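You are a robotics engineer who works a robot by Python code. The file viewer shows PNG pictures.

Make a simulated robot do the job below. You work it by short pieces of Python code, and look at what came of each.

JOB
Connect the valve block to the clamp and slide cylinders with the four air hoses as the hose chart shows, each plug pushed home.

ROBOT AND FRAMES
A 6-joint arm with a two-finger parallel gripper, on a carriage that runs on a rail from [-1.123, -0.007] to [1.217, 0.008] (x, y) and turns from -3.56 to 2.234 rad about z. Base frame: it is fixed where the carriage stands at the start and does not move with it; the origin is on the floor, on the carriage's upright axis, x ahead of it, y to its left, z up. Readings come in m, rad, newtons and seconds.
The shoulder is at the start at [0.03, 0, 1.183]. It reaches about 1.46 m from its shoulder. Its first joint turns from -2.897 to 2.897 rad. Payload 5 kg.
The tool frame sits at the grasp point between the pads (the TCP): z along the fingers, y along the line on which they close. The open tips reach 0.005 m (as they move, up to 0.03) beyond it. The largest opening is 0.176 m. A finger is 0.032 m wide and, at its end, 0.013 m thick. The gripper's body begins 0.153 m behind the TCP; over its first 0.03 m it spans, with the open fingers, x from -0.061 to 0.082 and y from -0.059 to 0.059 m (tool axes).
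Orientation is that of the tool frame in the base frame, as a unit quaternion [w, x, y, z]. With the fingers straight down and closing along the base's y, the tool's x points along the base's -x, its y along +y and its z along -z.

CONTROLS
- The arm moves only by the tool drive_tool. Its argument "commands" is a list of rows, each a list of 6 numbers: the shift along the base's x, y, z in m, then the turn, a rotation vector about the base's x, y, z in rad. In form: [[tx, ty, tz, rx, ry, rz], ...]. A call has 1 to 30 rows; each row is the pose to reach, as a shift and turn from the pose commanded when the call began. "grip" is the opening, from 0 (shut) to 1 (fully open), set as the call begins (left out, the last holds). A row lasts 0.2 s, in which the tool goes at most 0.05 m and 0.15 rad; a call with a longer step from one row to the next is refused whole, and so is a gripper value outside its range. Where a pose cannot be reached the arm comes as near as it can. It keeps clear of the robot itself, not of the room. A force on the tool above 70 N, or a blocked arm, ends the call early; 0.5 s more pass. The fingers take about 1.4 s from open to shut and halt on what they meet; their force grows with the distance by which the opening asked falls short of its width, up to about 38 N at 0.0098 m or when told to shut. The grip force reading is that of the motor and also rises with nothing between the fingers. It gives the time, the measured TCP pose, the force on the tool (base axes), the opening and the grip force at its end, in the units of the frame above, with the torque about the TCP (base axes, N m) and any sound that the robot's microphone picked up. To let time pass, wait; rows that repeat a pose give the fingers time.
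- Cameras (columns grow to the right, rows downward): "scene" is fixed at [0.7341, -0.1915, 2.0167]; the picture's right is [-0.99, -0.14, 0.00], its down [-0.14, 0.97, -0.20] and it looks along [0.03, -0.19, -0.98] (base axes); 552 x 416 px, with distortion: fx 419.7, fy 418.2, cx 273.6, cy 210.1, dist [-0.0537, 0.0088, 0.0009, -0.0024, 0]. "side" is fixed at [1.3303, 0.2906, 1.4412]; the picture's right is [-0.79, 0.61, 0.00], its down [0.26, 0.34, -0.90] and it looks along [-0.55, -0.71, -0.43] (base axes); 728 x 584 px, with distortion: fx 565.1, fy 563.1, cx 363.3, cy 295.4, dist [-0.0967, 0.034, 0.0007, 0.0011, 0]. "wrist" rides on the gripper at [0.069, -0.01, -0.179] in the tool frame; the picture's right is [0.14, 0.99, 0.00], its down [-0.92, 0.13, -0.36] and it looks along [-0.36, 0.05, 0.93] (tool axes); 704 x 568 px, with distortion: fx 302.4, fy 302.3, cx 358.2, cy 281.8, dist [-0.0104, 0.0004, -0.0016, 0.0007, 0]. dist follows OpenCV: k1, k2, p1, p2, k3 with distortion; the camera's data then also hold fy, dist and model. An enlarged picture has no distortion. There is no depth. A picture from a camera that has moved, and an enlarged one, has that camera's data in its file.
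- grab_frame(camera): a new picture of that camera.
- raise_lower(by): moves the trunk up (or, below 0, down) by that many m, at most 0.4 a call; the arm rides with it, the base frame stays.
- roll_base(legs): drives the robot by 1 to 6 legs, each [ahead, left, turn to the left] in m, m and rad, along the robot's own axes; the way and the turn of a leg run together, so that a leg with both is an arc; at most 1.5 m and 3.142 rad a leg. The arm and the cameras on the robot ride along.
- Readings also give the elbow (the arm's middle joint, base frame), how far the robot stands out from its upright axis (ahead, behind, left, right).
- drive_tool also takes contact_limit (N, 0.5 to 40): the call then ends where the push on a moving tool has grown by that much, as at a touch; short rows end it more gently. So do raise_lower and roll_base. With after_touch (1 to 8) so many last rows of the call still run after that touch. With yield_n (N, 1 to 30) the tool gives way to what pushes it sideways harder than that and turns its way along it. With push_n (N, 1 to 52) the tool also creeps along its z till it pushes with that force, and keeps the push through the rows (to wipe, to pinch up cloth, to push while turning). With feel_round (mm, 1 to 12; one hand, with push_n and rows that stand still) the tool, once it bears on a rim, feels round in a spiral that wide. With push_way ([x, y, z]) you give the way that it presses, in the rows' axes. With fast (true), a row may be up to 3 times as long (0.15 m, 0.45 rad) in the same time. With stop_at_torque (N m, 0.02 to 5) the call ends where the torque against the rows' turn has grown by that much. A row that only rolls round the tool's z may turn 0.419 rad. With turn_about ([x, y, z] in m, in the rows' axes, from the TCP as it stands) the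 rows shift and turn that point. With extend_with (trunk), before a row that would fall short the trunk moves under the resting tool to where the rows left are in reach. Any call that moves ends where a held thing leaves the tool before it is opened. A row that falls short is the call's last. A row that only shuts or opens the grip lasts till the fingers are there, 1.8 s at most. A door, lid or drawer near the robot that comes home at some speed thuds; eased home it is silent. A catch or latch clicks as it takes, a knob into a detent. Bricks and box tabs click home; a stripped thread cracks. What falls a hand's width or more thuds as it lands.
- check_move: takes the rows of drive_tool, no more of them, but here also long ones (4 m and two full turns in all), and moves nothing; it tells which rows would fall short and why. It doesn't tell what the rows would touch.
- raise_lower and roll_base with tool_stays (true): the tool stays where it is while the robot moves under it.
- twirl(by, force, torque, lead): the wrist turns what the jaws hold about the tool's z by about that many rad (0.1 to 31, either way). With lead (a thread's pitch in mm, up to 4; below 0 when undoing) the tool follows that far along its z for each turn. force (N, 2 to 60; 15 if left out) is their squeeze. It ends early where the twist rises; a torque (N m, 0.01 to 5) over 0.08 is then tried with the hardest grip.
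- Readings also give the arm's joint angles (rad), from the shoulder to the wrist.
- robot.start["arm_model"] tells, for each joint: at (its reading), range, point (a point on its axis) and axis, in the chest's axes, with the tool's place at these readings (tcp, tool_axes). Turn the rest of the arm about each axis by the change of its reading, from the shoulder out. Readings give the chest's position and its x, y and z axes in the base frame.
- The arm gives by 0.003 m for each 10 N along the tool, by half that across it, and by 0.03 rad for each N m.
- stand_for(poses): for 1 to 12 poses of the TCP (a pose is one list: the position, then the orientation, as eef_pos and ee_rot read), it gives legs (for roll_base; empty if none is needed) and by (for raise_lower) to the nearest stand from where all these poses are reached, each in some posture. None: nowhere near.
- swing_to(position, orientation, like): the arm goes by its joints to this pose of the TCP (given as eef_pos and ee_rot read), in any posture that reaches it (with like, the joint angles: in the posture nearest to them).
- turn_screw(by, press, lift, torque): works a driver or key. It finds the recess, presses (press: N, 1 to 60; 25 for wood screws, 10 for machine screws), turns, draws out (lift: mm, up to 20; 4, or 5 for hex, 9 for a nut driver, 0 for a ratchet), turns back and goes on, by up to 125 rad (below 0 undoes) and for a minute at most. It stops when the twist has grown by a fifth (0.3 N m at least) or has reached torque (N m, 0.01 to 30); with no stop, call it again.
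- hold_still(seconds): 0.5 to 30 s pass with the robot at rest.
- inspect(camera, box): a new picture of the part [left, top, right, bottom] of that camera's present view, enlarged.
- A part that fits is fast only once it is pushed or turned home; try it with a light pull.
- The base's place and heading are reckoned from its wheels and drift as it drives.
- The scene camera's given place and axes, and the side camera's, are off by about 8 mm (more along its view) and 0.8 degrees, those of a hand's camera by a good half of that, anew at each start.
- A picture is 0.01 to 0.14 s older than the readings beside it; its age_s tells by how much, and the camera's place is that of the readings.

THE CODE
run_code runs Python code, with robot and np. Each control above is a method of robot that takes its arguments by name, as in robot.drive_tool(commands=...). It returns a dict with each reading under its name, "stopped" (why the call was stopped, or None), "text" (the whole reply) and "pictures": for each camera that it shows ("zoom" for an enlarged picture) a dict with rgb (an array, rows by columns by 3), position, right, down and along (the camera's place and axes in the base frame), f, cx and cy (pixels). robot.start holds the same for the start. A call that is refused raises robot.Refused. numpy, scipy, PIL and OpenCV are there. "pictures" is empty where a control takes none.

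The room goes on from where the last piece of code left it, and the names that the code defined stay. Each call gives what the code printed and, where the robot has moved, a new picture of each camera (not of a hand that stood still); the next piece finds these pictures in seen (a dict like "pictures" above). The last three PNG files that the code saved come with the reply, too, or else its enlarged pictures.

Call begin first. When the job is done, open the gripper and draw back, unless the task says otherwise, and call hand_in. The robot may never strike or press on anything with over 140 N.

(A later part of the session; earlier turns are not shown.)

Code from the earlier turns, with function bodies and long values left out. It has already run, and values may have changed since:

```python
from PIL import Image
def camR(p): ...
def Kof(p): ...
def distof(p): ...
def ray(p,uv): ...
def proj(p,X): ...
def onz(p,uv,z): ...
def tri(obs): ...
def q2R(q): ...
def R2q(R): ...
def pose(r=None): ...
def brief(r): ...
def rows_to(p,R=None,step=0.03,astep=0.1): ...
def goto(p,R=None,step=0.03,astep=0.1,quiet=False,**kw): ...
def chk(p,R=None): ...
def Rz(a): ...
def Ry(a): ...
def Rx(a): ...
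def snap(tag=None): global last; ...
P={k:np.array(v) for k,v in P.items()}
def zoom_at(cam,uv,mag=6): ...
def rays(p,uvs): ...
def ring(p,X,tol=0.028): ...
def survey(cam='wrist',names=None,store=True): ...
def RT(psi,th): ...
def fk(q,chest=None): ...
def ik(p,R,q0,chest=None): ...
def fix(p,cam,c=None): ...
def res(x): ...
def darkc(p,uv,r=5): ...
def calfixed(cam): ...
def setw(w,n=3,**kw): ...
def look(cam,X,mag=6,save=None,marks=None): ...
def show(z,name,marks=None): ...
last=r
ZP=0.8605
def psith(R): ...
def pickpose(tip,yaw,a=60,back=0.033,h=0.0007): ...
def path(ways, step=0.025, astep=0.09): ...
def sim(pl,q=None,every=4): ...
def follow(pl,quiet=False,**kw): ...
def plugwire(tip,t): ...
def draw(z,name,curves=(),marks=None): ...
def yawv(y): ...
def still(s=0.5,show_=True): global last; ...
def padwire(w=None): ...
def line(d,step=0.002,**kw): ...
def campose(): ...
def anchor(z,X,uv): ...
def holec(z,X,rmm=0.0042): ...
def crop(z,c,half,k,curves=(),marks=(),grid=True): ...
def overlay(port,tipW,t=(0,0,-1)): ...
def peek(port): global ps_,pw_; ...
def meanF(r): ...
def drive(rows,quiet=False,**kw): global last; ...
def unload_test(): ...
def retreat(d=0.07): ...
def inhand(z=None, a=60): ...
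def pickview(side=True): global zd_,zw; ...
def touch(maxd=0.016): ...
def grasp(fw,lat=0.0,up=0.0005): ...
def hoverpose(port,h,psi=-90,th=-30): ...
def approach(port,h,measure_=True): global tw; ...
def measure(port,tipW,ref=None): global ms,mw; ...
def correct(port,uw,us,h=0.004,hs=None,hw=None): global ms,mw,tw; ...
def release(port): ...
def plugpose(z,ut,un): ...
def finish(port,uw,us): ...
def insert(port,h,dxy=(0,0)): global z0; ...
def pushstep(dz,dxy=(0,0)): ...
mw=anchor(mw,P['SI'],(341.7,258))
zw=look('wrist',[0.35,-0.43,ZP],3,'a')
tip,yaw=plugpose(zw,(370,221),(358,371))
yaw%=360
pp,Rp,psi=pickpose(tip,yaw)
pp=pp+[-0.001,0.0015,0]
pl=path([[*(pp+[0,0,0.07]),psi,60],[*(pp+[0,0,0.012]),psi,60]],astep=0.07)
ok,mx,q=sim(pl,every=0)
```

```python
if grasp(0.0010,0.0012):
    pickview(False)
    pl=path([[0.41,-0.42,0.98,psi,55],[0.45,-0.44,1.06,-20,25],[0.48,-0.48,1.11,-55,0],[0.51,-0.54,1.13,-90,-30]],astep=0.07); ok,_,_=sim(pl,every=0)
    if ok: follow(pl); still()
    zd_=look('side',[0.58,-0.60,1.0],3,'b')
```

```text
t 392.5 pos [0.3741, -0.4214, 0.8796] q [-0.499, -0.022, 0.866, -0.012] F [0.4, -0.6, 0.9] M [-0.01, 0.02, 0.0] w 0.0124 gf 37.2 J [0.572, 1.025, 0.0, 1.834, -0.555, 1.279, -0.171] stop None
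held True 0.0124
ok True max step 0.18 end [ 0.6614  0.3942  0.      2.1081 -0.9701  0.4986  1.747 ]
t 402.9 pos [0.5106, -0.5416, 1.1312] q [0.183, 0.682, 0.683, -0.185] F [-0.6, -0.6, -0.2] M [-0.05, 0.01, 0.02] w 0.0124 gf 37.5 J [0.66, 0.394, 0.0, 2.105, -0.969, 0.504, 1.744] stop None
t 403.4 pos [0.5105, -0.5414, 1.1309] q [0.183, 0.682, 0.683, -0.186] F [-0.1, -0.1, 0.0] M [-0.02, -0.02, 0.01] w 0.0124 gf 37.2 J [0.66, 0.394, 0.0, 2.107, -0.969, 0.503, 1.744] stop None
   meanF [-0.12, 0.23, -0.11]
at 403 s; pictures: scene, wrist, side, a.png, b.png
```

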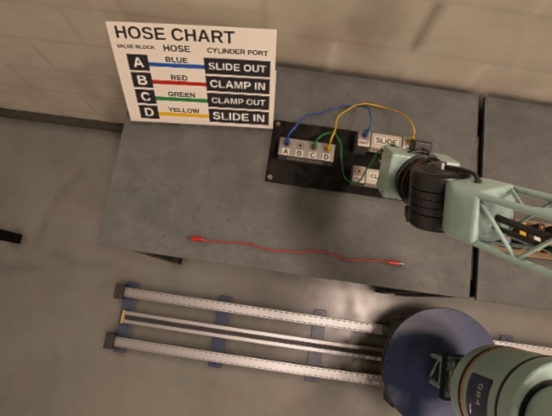

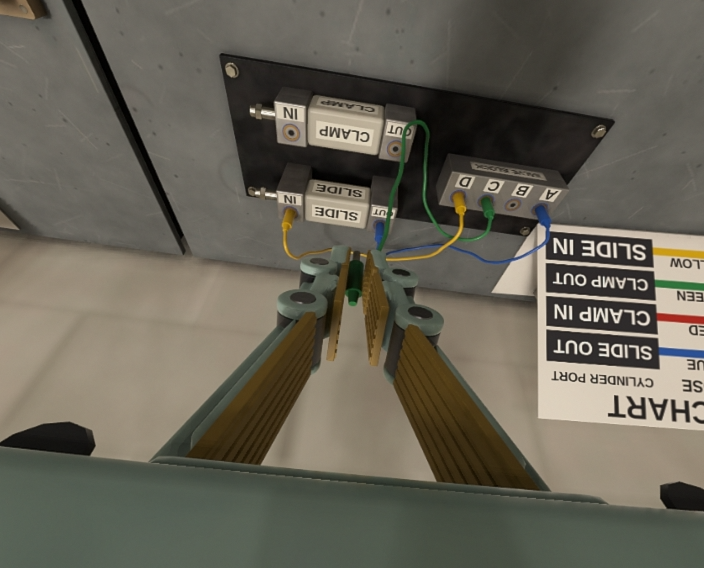

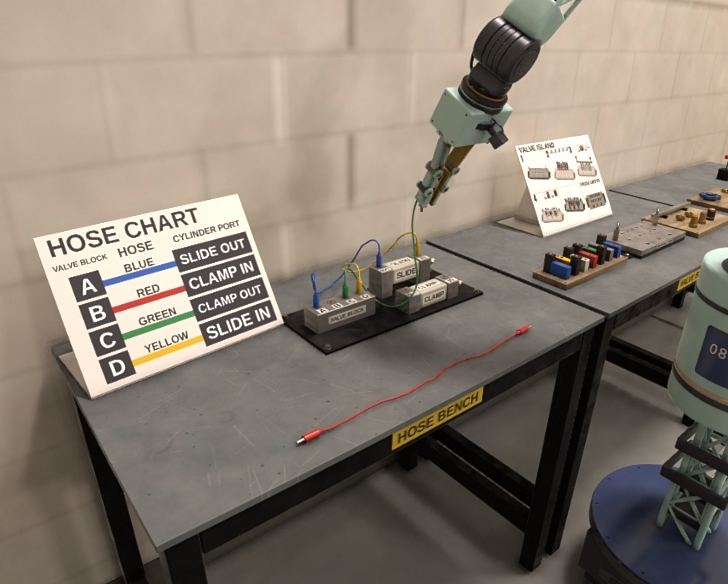

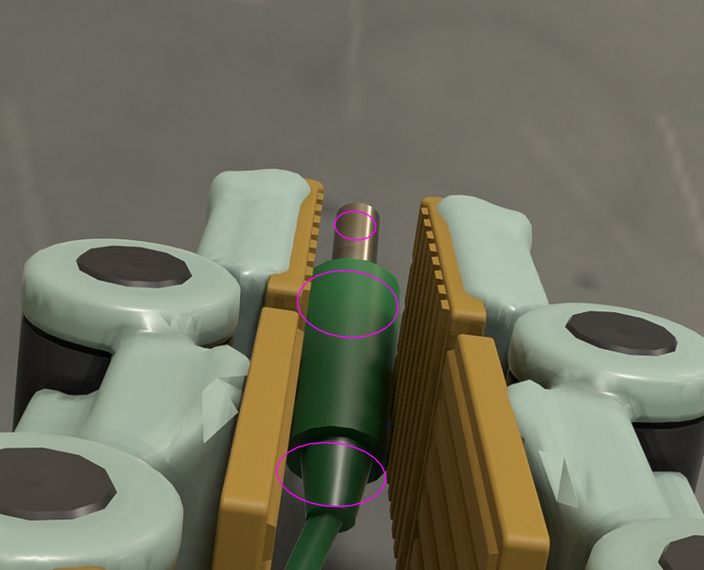

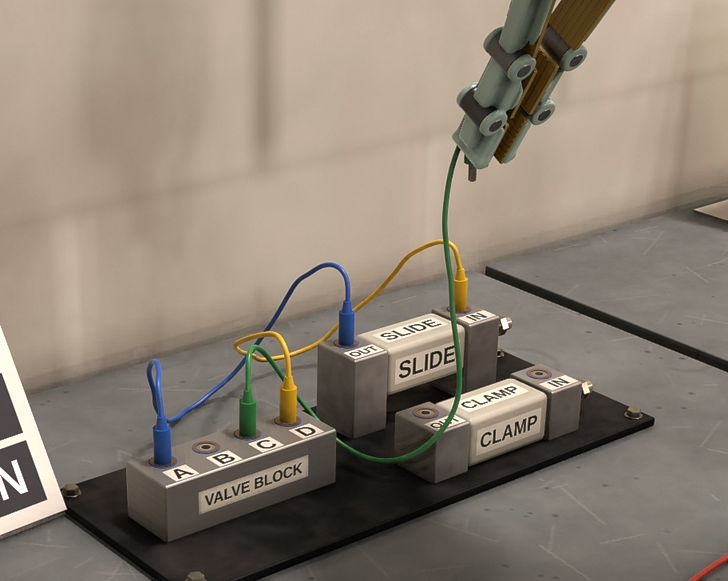

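```python
pl=path([[0.585,-0.53,1.12,-90,-30],[0.59,-0.52,1.03,-90,-30]],step=0.015); ok,_,_=sim(pl,every=0)
if ok: follow(pl); still()
zd_=look('side',[0.58,-0.57,0.94],4,'b'); zw=look('wrist',[0.57,-0.56,0.9],1.8,'a')
```

```text
ok True max step 0.05 end [ 0.5632  0.577   0.      2.0525 -1.145   0.4827  2.0385]
t 406.6 pos [0.589, -0.5195, 1.0289] q [0.184, 0.685, 0.682, -0.177] F [0.2, -0.3, 0.0] M [0.08, 0.02, -0.01] w 0.0124 gf 37.3 J [0.565, 0.574, 0.0, 2.056, -1.145, 0.471, 2.044] stop None
t 407.1 pos [0.589, -0.5196, 1.0288] q [0.183, 0.685, 0.683, -0.177] F [0.8, 0.1, 0.1] M [0.01, 0.05, -0.01] w 0.0124 gf 37.7 J [0.567, 0.574, 0.0, 2.056, -1.141, 0.471, 2.037] stop None
   meanF [0.25, 0.12, -0.31]
at 407 s; pictures: scene, wrist, side, b.png, a.png
```

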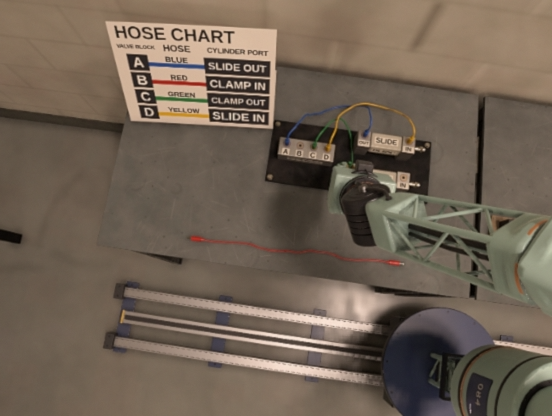

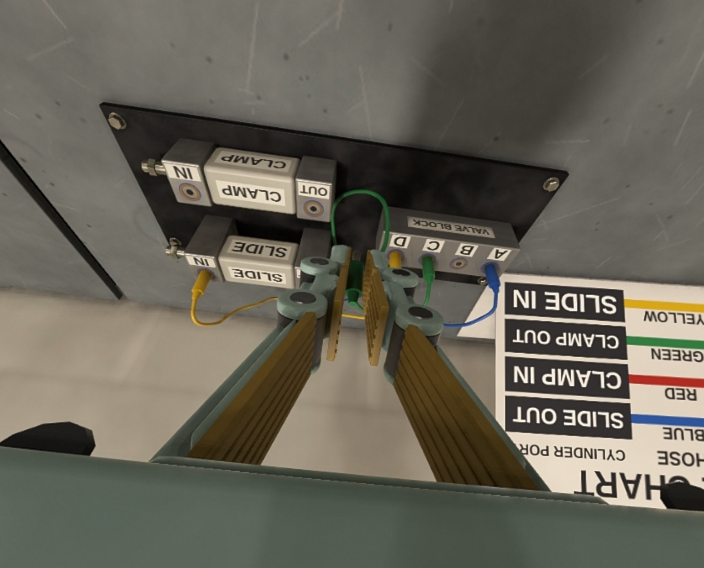

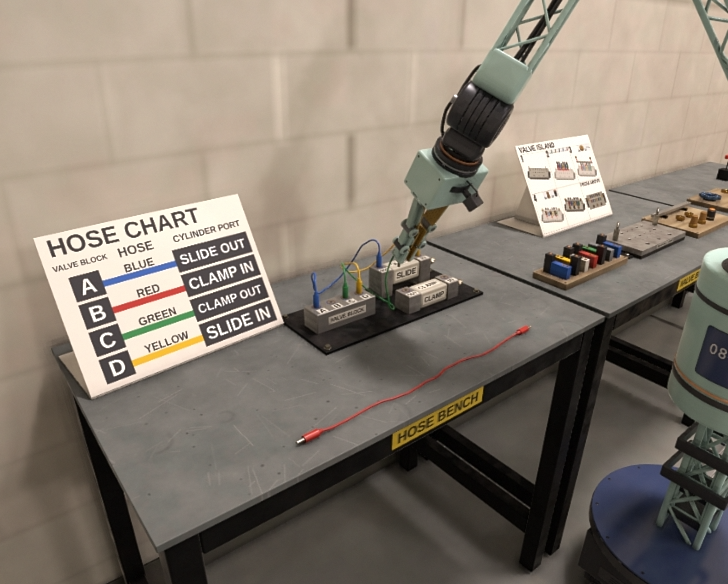

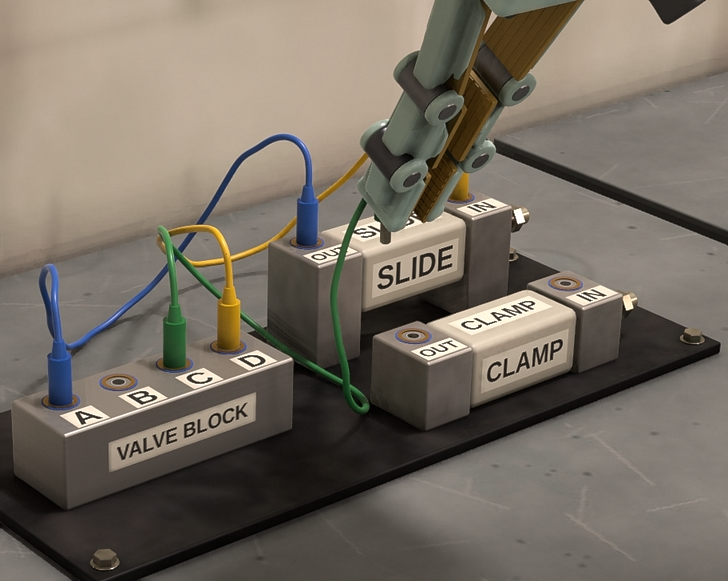

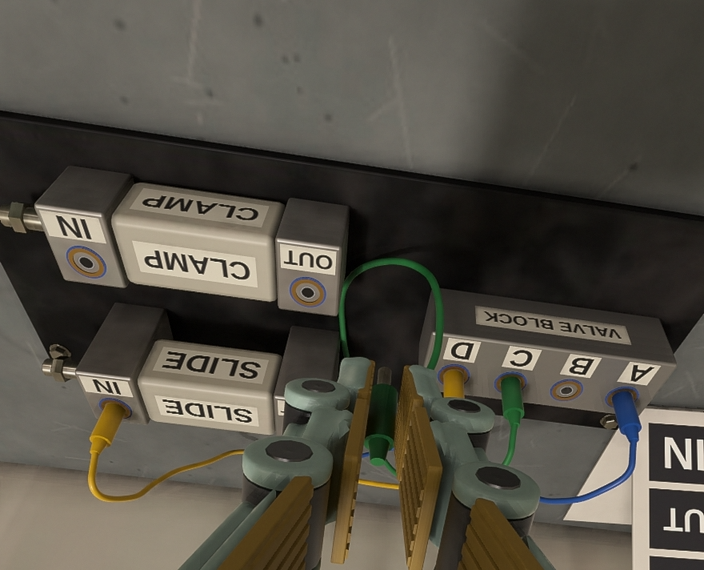

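```python
ph=hoverpose('CO',0.035)
pl=path([[0.575,-0.525,0.995,-90,-30],[*ph,-90,-30]],step=0.01); ok,_,_=sim(pl,every=0)
if ok: follow(pl); still()
approach('CO',0.014)
zd_=look('side',[0.57,-0.58,0.93],5,'c')
```

```text
ok True max step 0.04 end [ 0.6345  0.6212  0.      2.1252 -1.4229  0.4193  2.2756]
t 409.0 pos [0.5441, -0.544, 0.9833] q [0.183, 0.683, 0.683, -0.182] F [-0.5, 0.1, 0.7] M [0.05, 0.04, 0.02] w 0.0124 gf 37.5 J [0.634, 0.62, 0.0, 2.124, -1.422, 0.419, 2.274] stop None
t 409.5 pos [0.5443, -0.5441, 0.983] q [0.183, 0.682, 0.683, -0.183] F [0.6, -0.8, 0.4] M [0.03, 0.0, -0.03] w 0.0124 gf 38.0 J [0.634, 0.621, 0.0, 2.124, -1.421, 0.421, 2.276] stop None
   meanF [0.58, 0.2, -0.26]
t 411.3 pos [0.5436, -0.5442, 0.9644] q [0.183, 0.682, 0.683, -0.183] F [-0.9, 0.2, 0.1] M [0.01, 0.02, 0.02] w 0.0124 gf 37.9 J [0.632, 0.648, 0.0, 2.131, -1.494, 0.417, 2.356] stop None
   meanF [-0.08, 0.3, 0.12]
hole px off [-3.3771 -7.2   ]
[-0.0005  0.0003  0.0158]
at 411 s; pictures: scene, wrist, side, a.png, b.png, c.png
```

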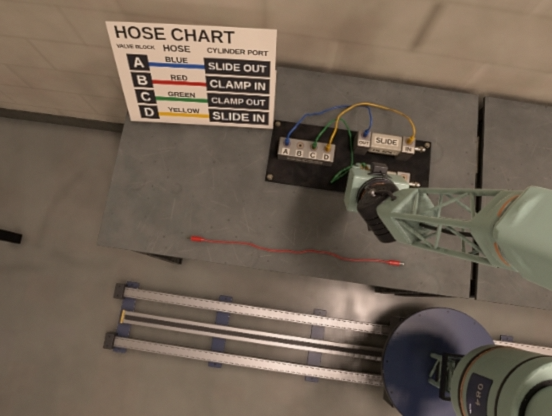

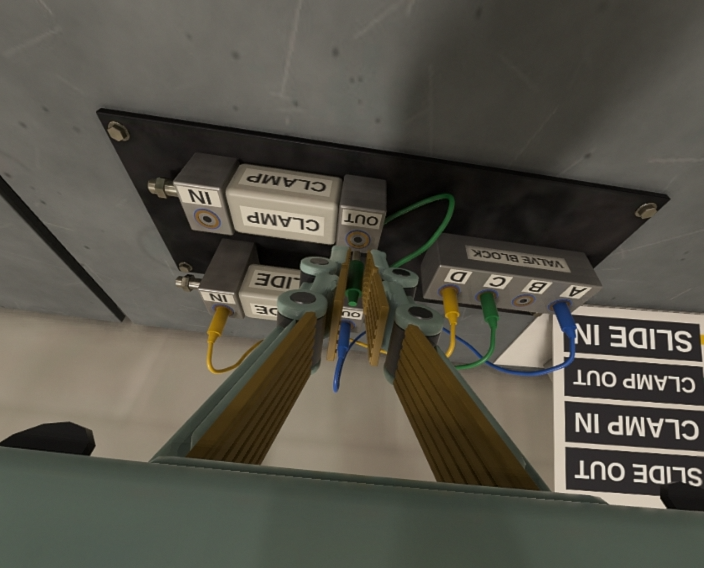

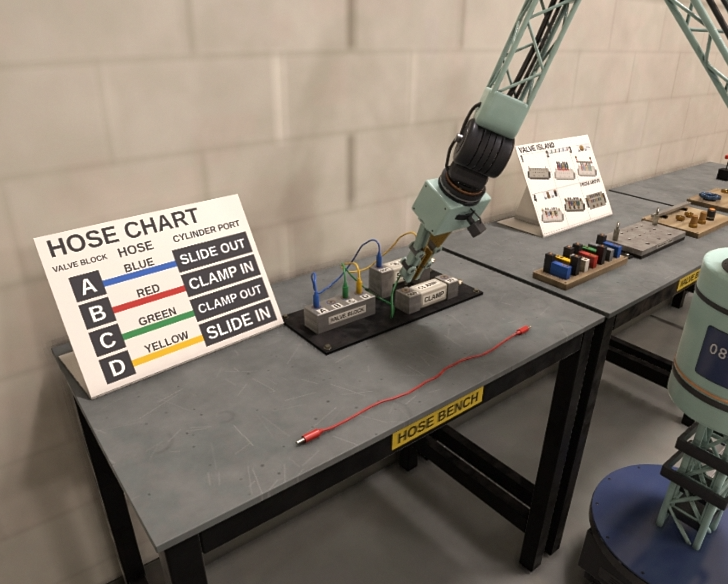

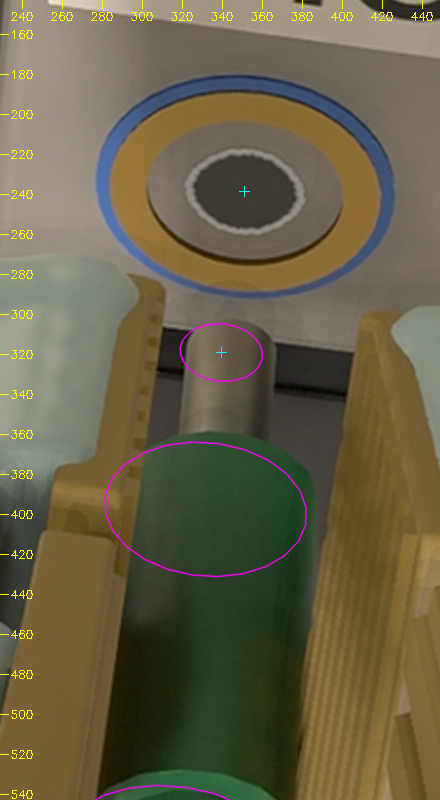

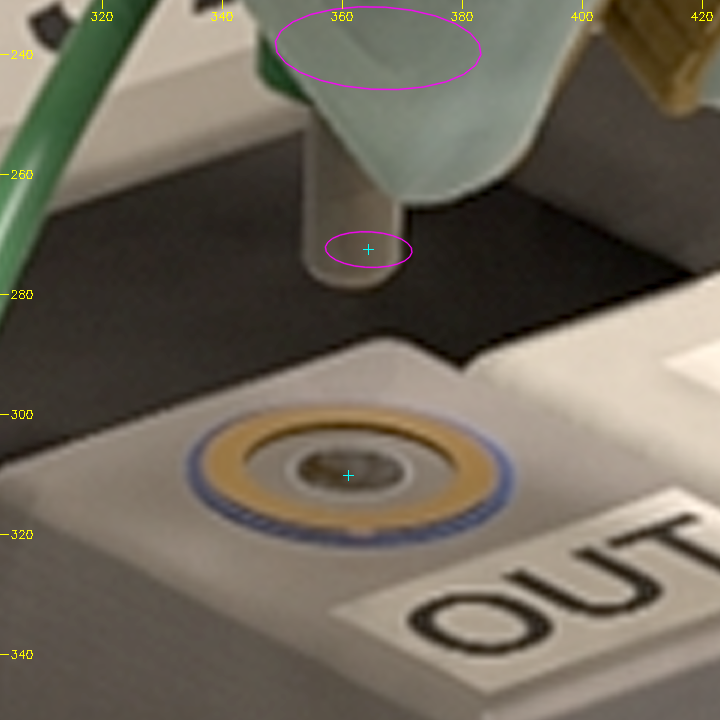

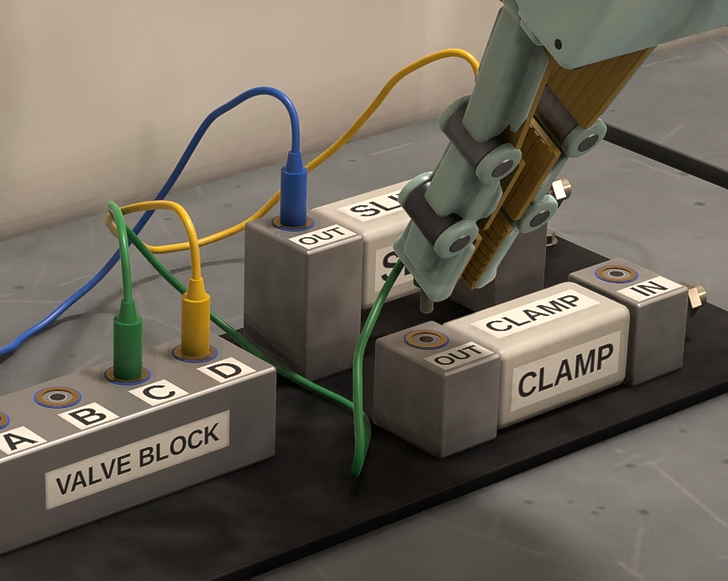

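```python
correct('CO',(344.5,317),(361.7,276),0.0045,hs=(361.3,309.3))
```

```text
off [ 0.0001 -0.0007  0.014 ] [0.0002, 0.0002]
hole px off [-0.223  -3.6743]
at 413 s; pictures: scene, wrist, side, a.png, b.png
```

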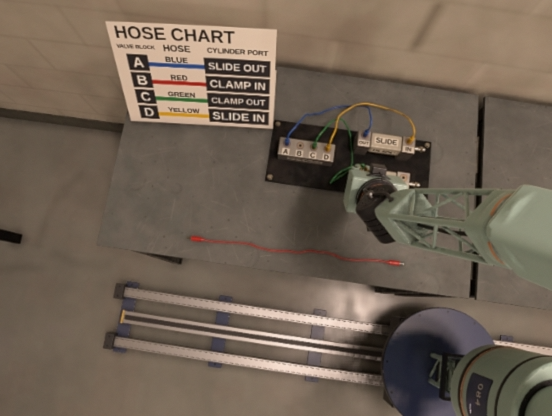

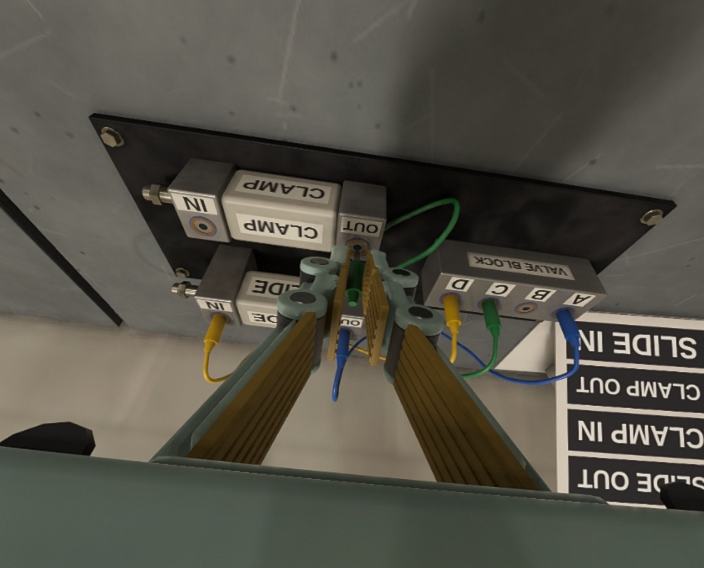

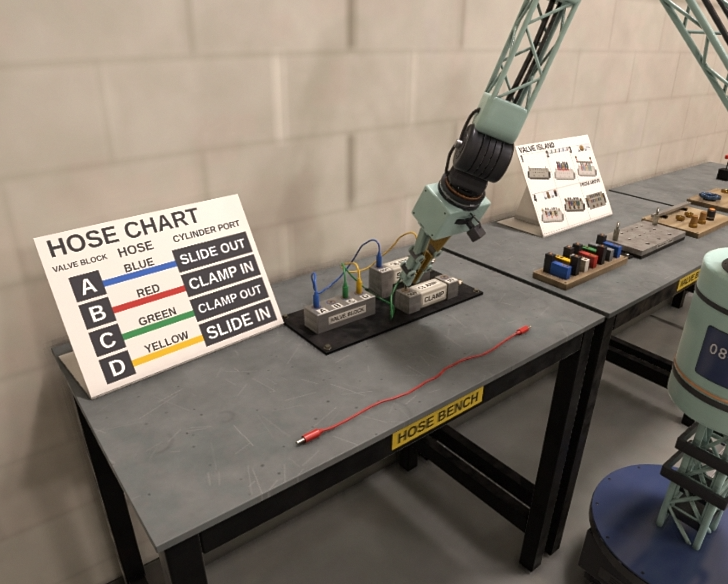

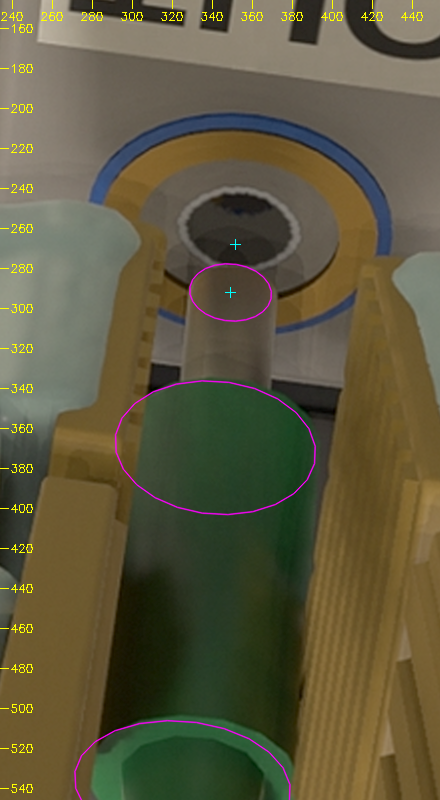

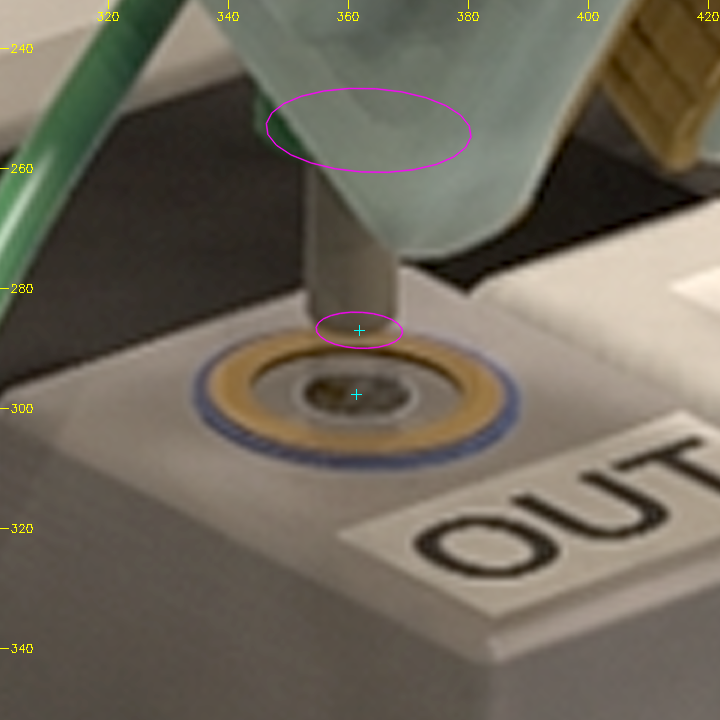

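```python
mw=anchor(mw,P['CO'],(353.5,260))
okCO=finish('CO',(349.5,293),(360.5,285))
```

```text
off [-0.0001 -0.001   0.0051] [0.0001, 0.0001]
first depth 4.2 [-1.53 -0.07  3.1 ]
   z 0.945 F [-1.42 -2.33  3.32] w 0.0124
   z 0.9422 F [-1.17 -0.74  4.63] w 0.0124
   z 0.9404 F [-1.09 -0.47  7.32] w 0.0124
   z 0.9404 F [-2.1  -0.4   9.01] w 0.0124
   z 0.9379 F [-1.74 -1.06  9.47] w 0.0124
  >> ['heard: snap']
   z 0.9358 F [-2.43 -2.28  9.46] w 0.0124
   z 0.9357 F [-2.21 -1.66 11.39] w 0.0124
   z 0.9355 F [-2.8  -1.26 16.  ] w 0.0124
   z 0.9355 F [-3.11 -1.54 19.64] w 0.0124
snap True depth 15.5
at 425 s; pictures: scene, wrist, side, a.png, b.png
```

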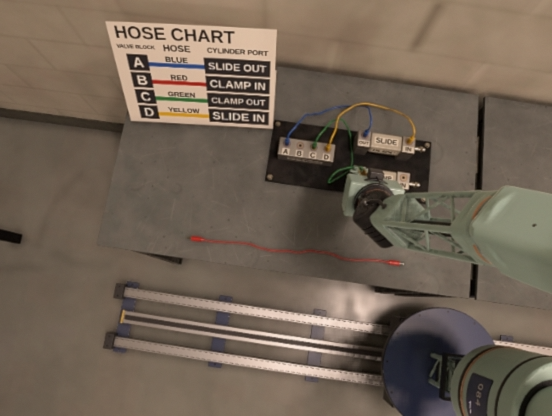

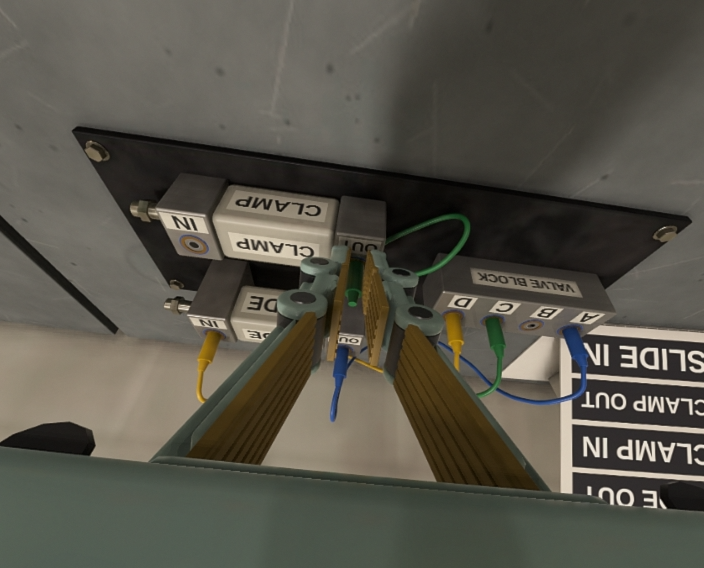

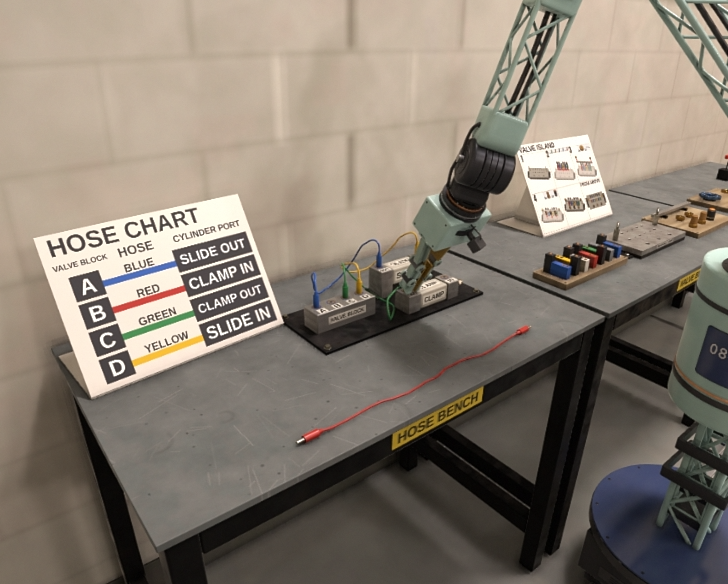

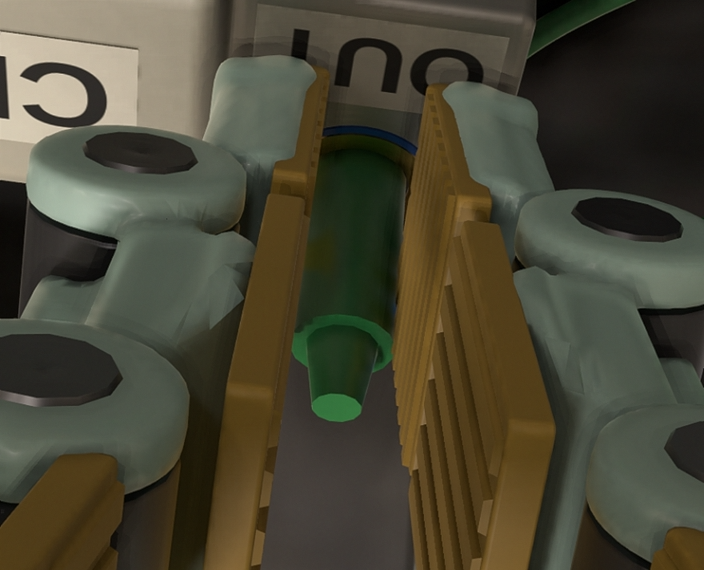

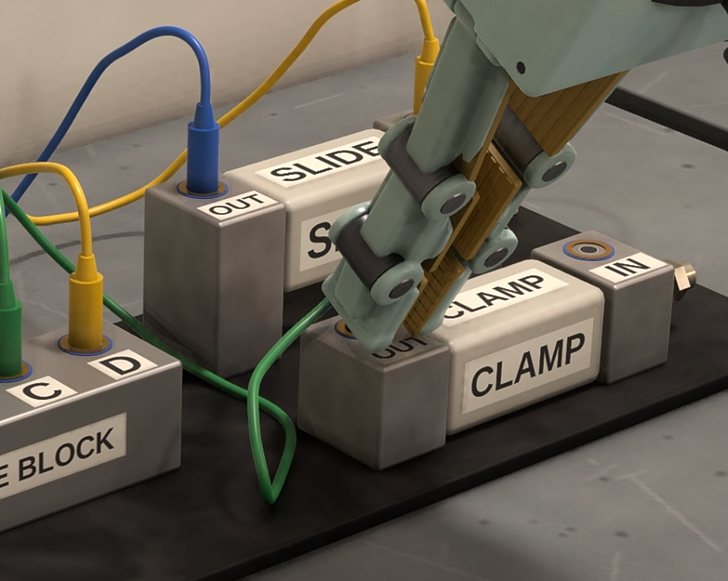

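```python
release('CO')
zc=look('scene',P['CO']+[0.03,-0.02,0.02],6,'c')
```

```text
z 0.9356 F [-2.29 -2.27 11.58] w 0.0124
   z 0.9358 F [-1.21 -1.47  0.92] w 0.0124
   z 0.9361 F [-2.18 -1.46 -0.9 ] w 0.0124
   z 0.9362 F [-2.87 -0.56 -4.1 ] w 0.0124
pull [-2.87 -0.56 -4.1 ]
   z 0.9366 F [-2.8  -0.12 -0.73] w 0.0124
t 434.1 pos [0.5446, -0.4961, 1.0139] q [0.184, 0.684, 0.682, -0.185] F [-0.1, 0.3, 0.5] M [-0.06, -0.03, 0.0] w 0.0225 gf 0.0 J [0.569, 0.553, 0.0, 2.171, -1.33, 0.452, 2.239] stop None
t 434.6 pos [0.5447, -0.4963, 1.0135] q [0.183, 0.684, 0.682, -0.185] F [-0.8, -0.1, 0.5] M [-0.02, 0.03, 0.02] w 0.0225 gf 0.2 J [0.569, 0.553, 0.0, 2.171, -1.33, 0.452, 2.239] stop None
   meanF [-0.16, 0.04, 0.13]
at 435 s; pictures: scene, wrist, side, a.png, b.png, c.png
```

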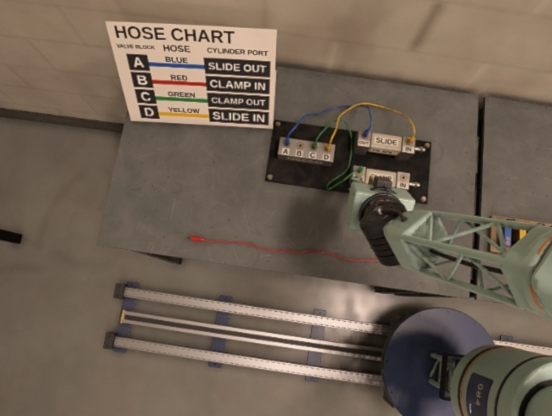

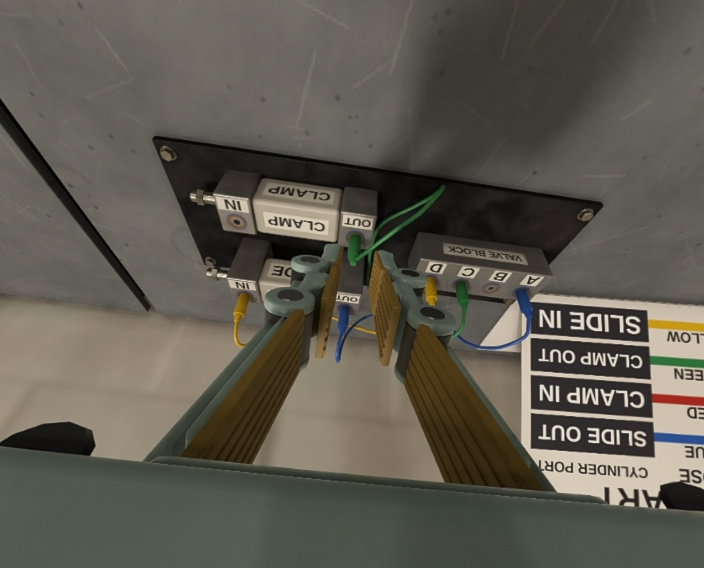

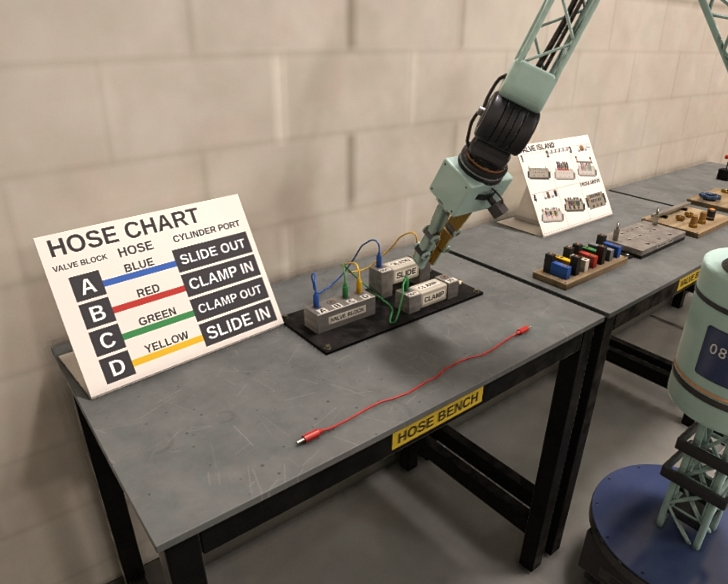

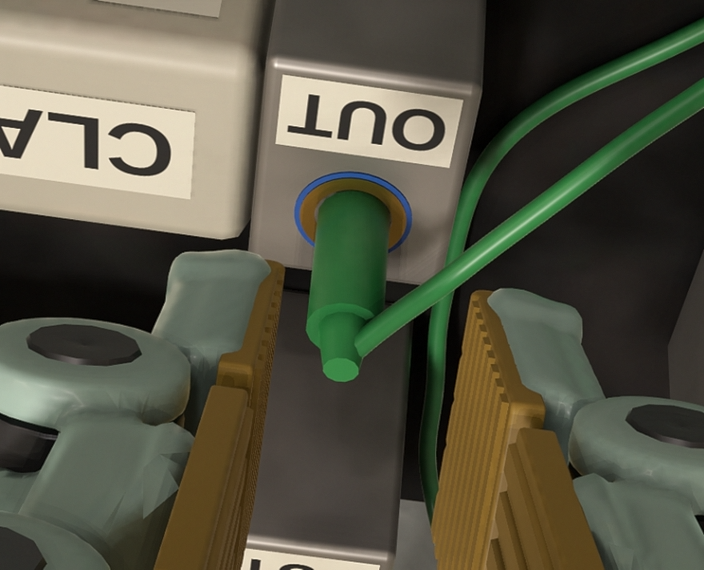

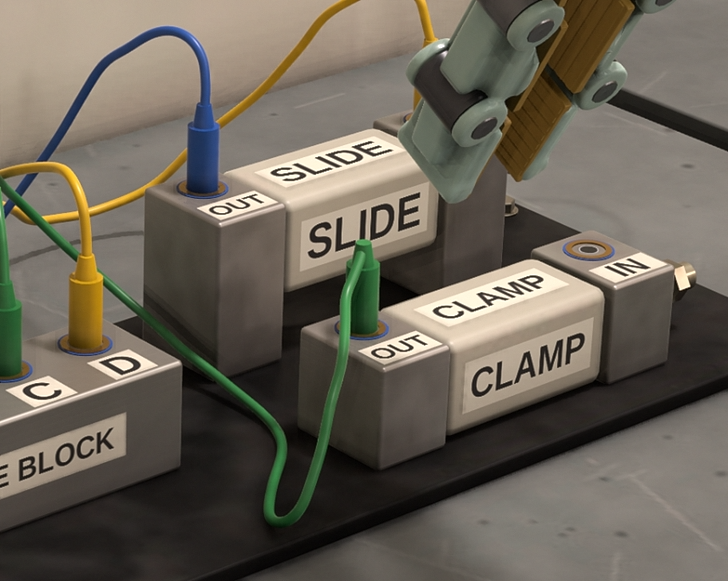

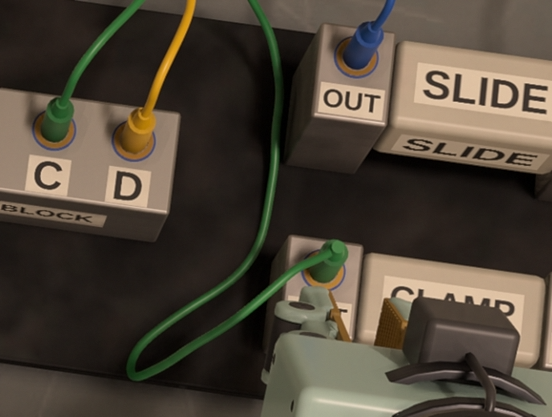

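```python
def closest(z1,uv,z2,poly):
    poly=np.array(poly,float); best=None
    for a,b in zip(poly[:-1],poly[1:]):
        for s_ in np.linspace(0,1,25):
            X,e=tri([(z1,uv),(z2,a+(b-a)*s_)])
            o,d=ray(z1,uv); er=np.linalg.norm(np.cross(X-o,d))
            if best is None or er<best[0]: best=(er,X)
    return best
sidepoly=[(361,250),(351,280),(344,330),(338,380),(322,440),(308,490),(295,515),(283,523)]
prev=None;L=0
for uv in [(331,252),(300,267),(270,290),(240,315),(200,343),(165,365),(137,377)]:
    er,X=closest(zc,uv,ps_,sidepoly); L+=0 if prev is None else np.linalg.norm(X-prev); prev=X; print(uv,X,round(er,4),round(L,3))
sp2=[(283,523),(269,510),(277,470),(278,435),(240,395),(190,360),(130,300),(60,240)]
for uv in [(140,345),(175,312),(225,280),(258,245),(272,180),(275,100)]:
    er,X=closest(zc,uv,ps_,sp2); print(uv,X,round(er,4))
```

```text
(331, 252) [ 0.5356 -0.5855  0.8717] 0.0001 0
(300, 267) [ 0.5445 -0.5861  0.8403] 0.0 0.033
(270, 290) [ 0.5702 -0.5453  0.9242] 0.0 0.129
(240, 315) [ 0.5796 -0.5379  0.9031] 0.0 0.154
(200, 343) [ 0.5981 -0.5179  0.9163] 0.0 0.184
(165, 365) [ 0.6158 -0.4971  0.9451] 0.0 0.224
(137, 377) [ 0.6214 -0.5073  0.881 ] 0.0 0.289
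(140, 345) [ 0.6205 -0.5274  0.8658] 0.0
(175, 312) [ 0.6083 -0.5391  0.8891] 0.0001
(225, 280) [ 0.5839 -0.5656  0.8665] 0.0
(258, 245) [ 0.5691 -0.5873  0.8606] 0.0002
(272, 180) [ 0.5671 -0.6193  0.867 ] 0.0001
(275, 100) [ 0.572  -0.6553  0.8797] 0.0002
at 435 s; pictures: none, as the robot has not moved
```

```python
wa=look('wrist',[0.585,-0.535,0.90],3.5,'a')
pl=path([[0.57,-0.51,1.03,-110,-15],[0.582,-0.537,1.0,-143,0]]); ok,_,_=sim(pl,every=0)
if ok: follow(pl,grip=0.022/0.176); still()
wb=look('wrist',[0.585,-0.535,0.90],3,'b'); sb=look('side',[0.585,-0.535,0.93],5,'c')
```

```text
ok True max step 0.23 end [0.7715 0.6669 0.     1.7881 0.0001 0.6866 1.7242]
t 437.8 pos [0.5818, -0.5381, 1.0014] q [-0.001, 0.948, 0.319, -0.001] F [0.6, -0.1, -0.8] M [0.06, -0.01, 0.03] w 0.0225 gf 0.1 J [0.773, 0.667, 0.0, 1.785, 0.0, 0.691, 1.721] stop None
t 438.3 pos [0.5818, -0.538, 1.0015] q [-0.001, 0.948, 0.319, -0.001] F [0.5, 0.4, 0.7] M [0.01, 0.03, 0.02] w 0.0225 gf 0.1 J [0.773, 0.667, 0.0, 1.785, 0.0, 0.691, 1.719] stop None
   meanF [-0.28, -0.38, 0.02]
at 438 s; pictures: scene, wrist, side, a.png, b.png, c.png
```

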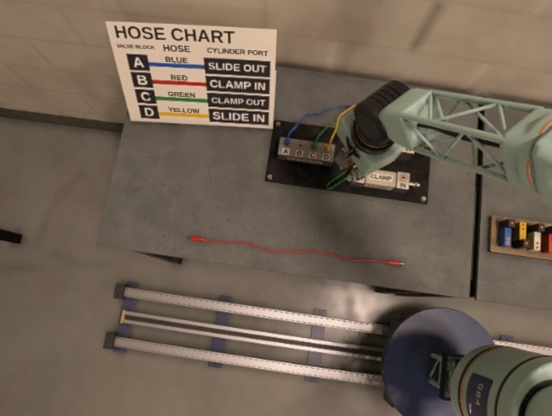

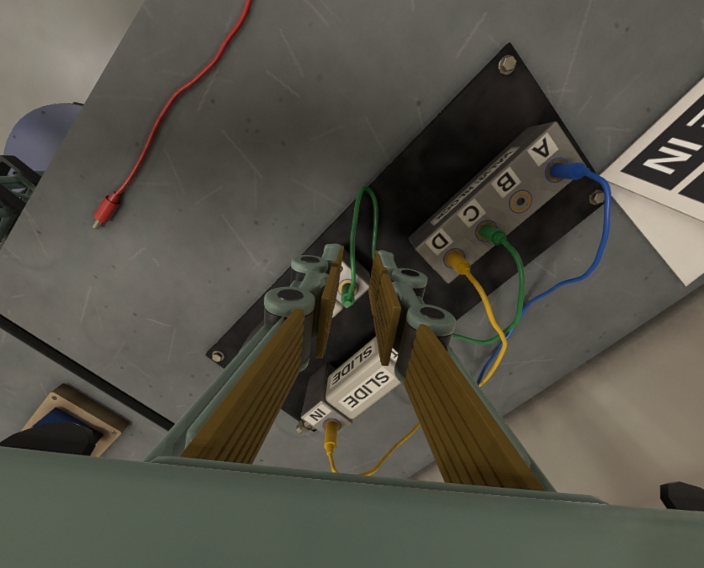

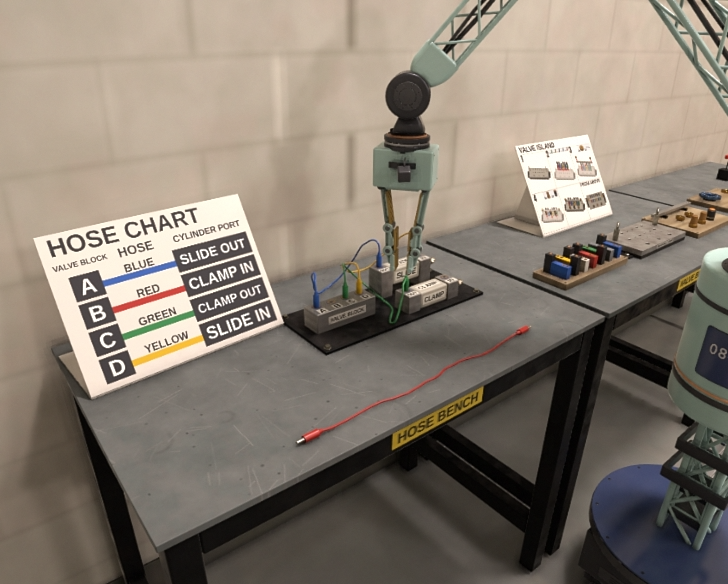

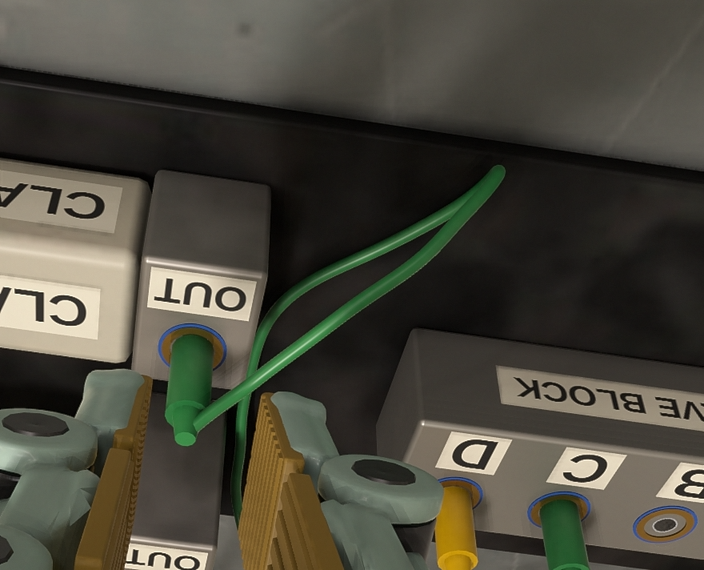

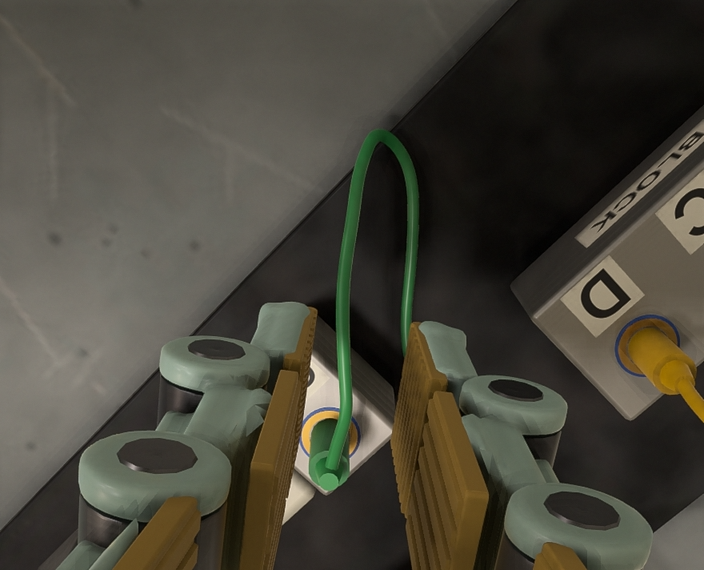

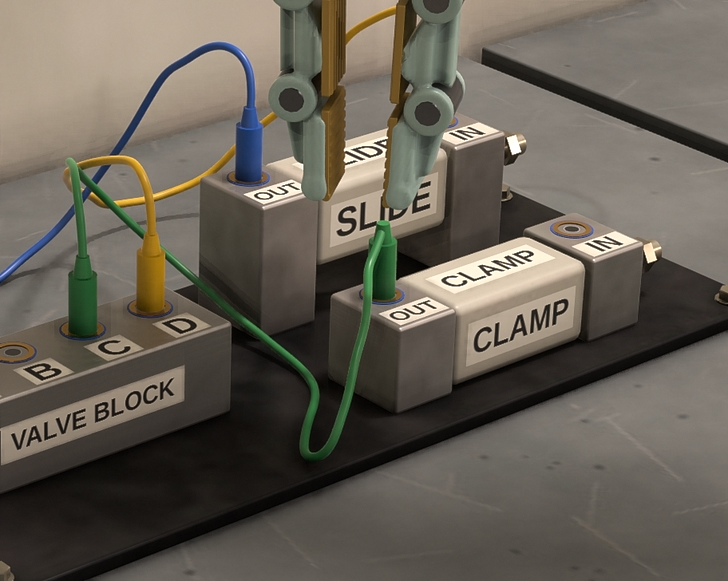

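```python
polyb=[(331,470),(343,425),(346,390),(343,330),(345,270),(352,220),(360,170),(372,140),(381,134)]
prev=None;L=0;HP=[]
for uv in [(195,428),(230,397),(280,361),(330,326),(380,289),(425,257),(465,215),(498,173)]:
    er,X=closest(wa,uv,wb,polyb); L+=0 if prev is None else np.linalg.norm(X-prev); prev=X; HP.append(X); print(uv,X,round(er,4),round(L,3),proj(sb,X)[0])
```

```text
(195, 428) [ 0.5463 -0.5654  0.9355] 0.0001 0 [379.4481 233.3202]
(230, 397) [ 0.5553 -0.5609  0.9258] 0.0001 0.014 [370.3138 260.9832]
(280, 361) [ 0.5677 -0.5496  0.9202] 0.0001 0.032 [366.0447 287.6066]
(330, 326) [ 0.5792 -0.5374  0.9167] 0.0001 0.049 [364.5123 310.7225]
(380, 289) [ 0.5909 -0.5269  0.9109] 0.0001 0.066 [360.0159 337.8323]
(425, 257) [ 0.6015 -0.5191  0.9046] 0.0 0.08 [353.1326 363.4751]
(465, 215) [ 0.6113 -0.5123  0.8929] 0.0001 0.097 [345.4747 399.2806]
(498, 173) [ 0.6222 -0.5105  0.8732] 0.0 0.119 [327.6052 448.0849]
at 438 s; pictures: none, as the robot has not moved
```

```python
gc=np.array([0.5945,-0.524]); hpsi=-139.0
follow(path([[gc[0],gc[1],0.96,hpsi,0]]),grip=0.016/0.176); still()
line([0,0,0.9265-last['eef_pos'][2]],0.003,contact_limit=3); still()
wb=look('wrist',[0.585,-0.535,0.91],4,'a'); sb=look('side',[0.585,-0.535,0.92],6,'b')
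```

```text
t 439.3 pos [0.5953, -0.5231, 0.9578] q [0.002, 0.937, 0.349, -0.001] F [0.3, 0.4, -0.1] M [0.01, 0.07, -0.02] w 0.0156 gf 0.1 J [0.747, 0.712, 0.0, 1.81, -0.003, 0.616, 1.684] stop None
t 439.8 pos [0.5953, -0.5232, 0.9576] q [0.002, 0.937, 0.349, -0.001] F [-0.5, -0.7, -0.5] M [0.01, 0.01, -0.02] w 0.0156 gf 0.1 J [0.747, 0.712, 0.0, 1.81, -0.003, 0.618, 1.684] stop None
   meanF [0.18, 0.41, 0.34]
t 442.4 pos [0.5923, -0.5231, 0.9295] q [0.001, 0.937, 0.348, -0.001] F [0.5, 0.3, 0.2] M [-0.01, 0.04, 0.01] w 0.0156 gf 0.1 J [0.749, 0.747, 0.0, 1.817, -0.003, 0.574, 1.682] stop None
t 442.9 pos [0.5924, -0.5232, 0.9297] q [0.002, 0.937, 0.349, -0.001] F [-0.7, 0.1, 0.6] M [-0.01, 0.0, -0.03] w 0.0156 gf 0.0 J [0.749, 0.747, 0.0, 1.817, -0.003, 0.574, 1.682] stop None
   meanF [-0.08, 0.06, -0.06]
at 443 s; pictures: scene, wrist, side, a.png, b.png
```

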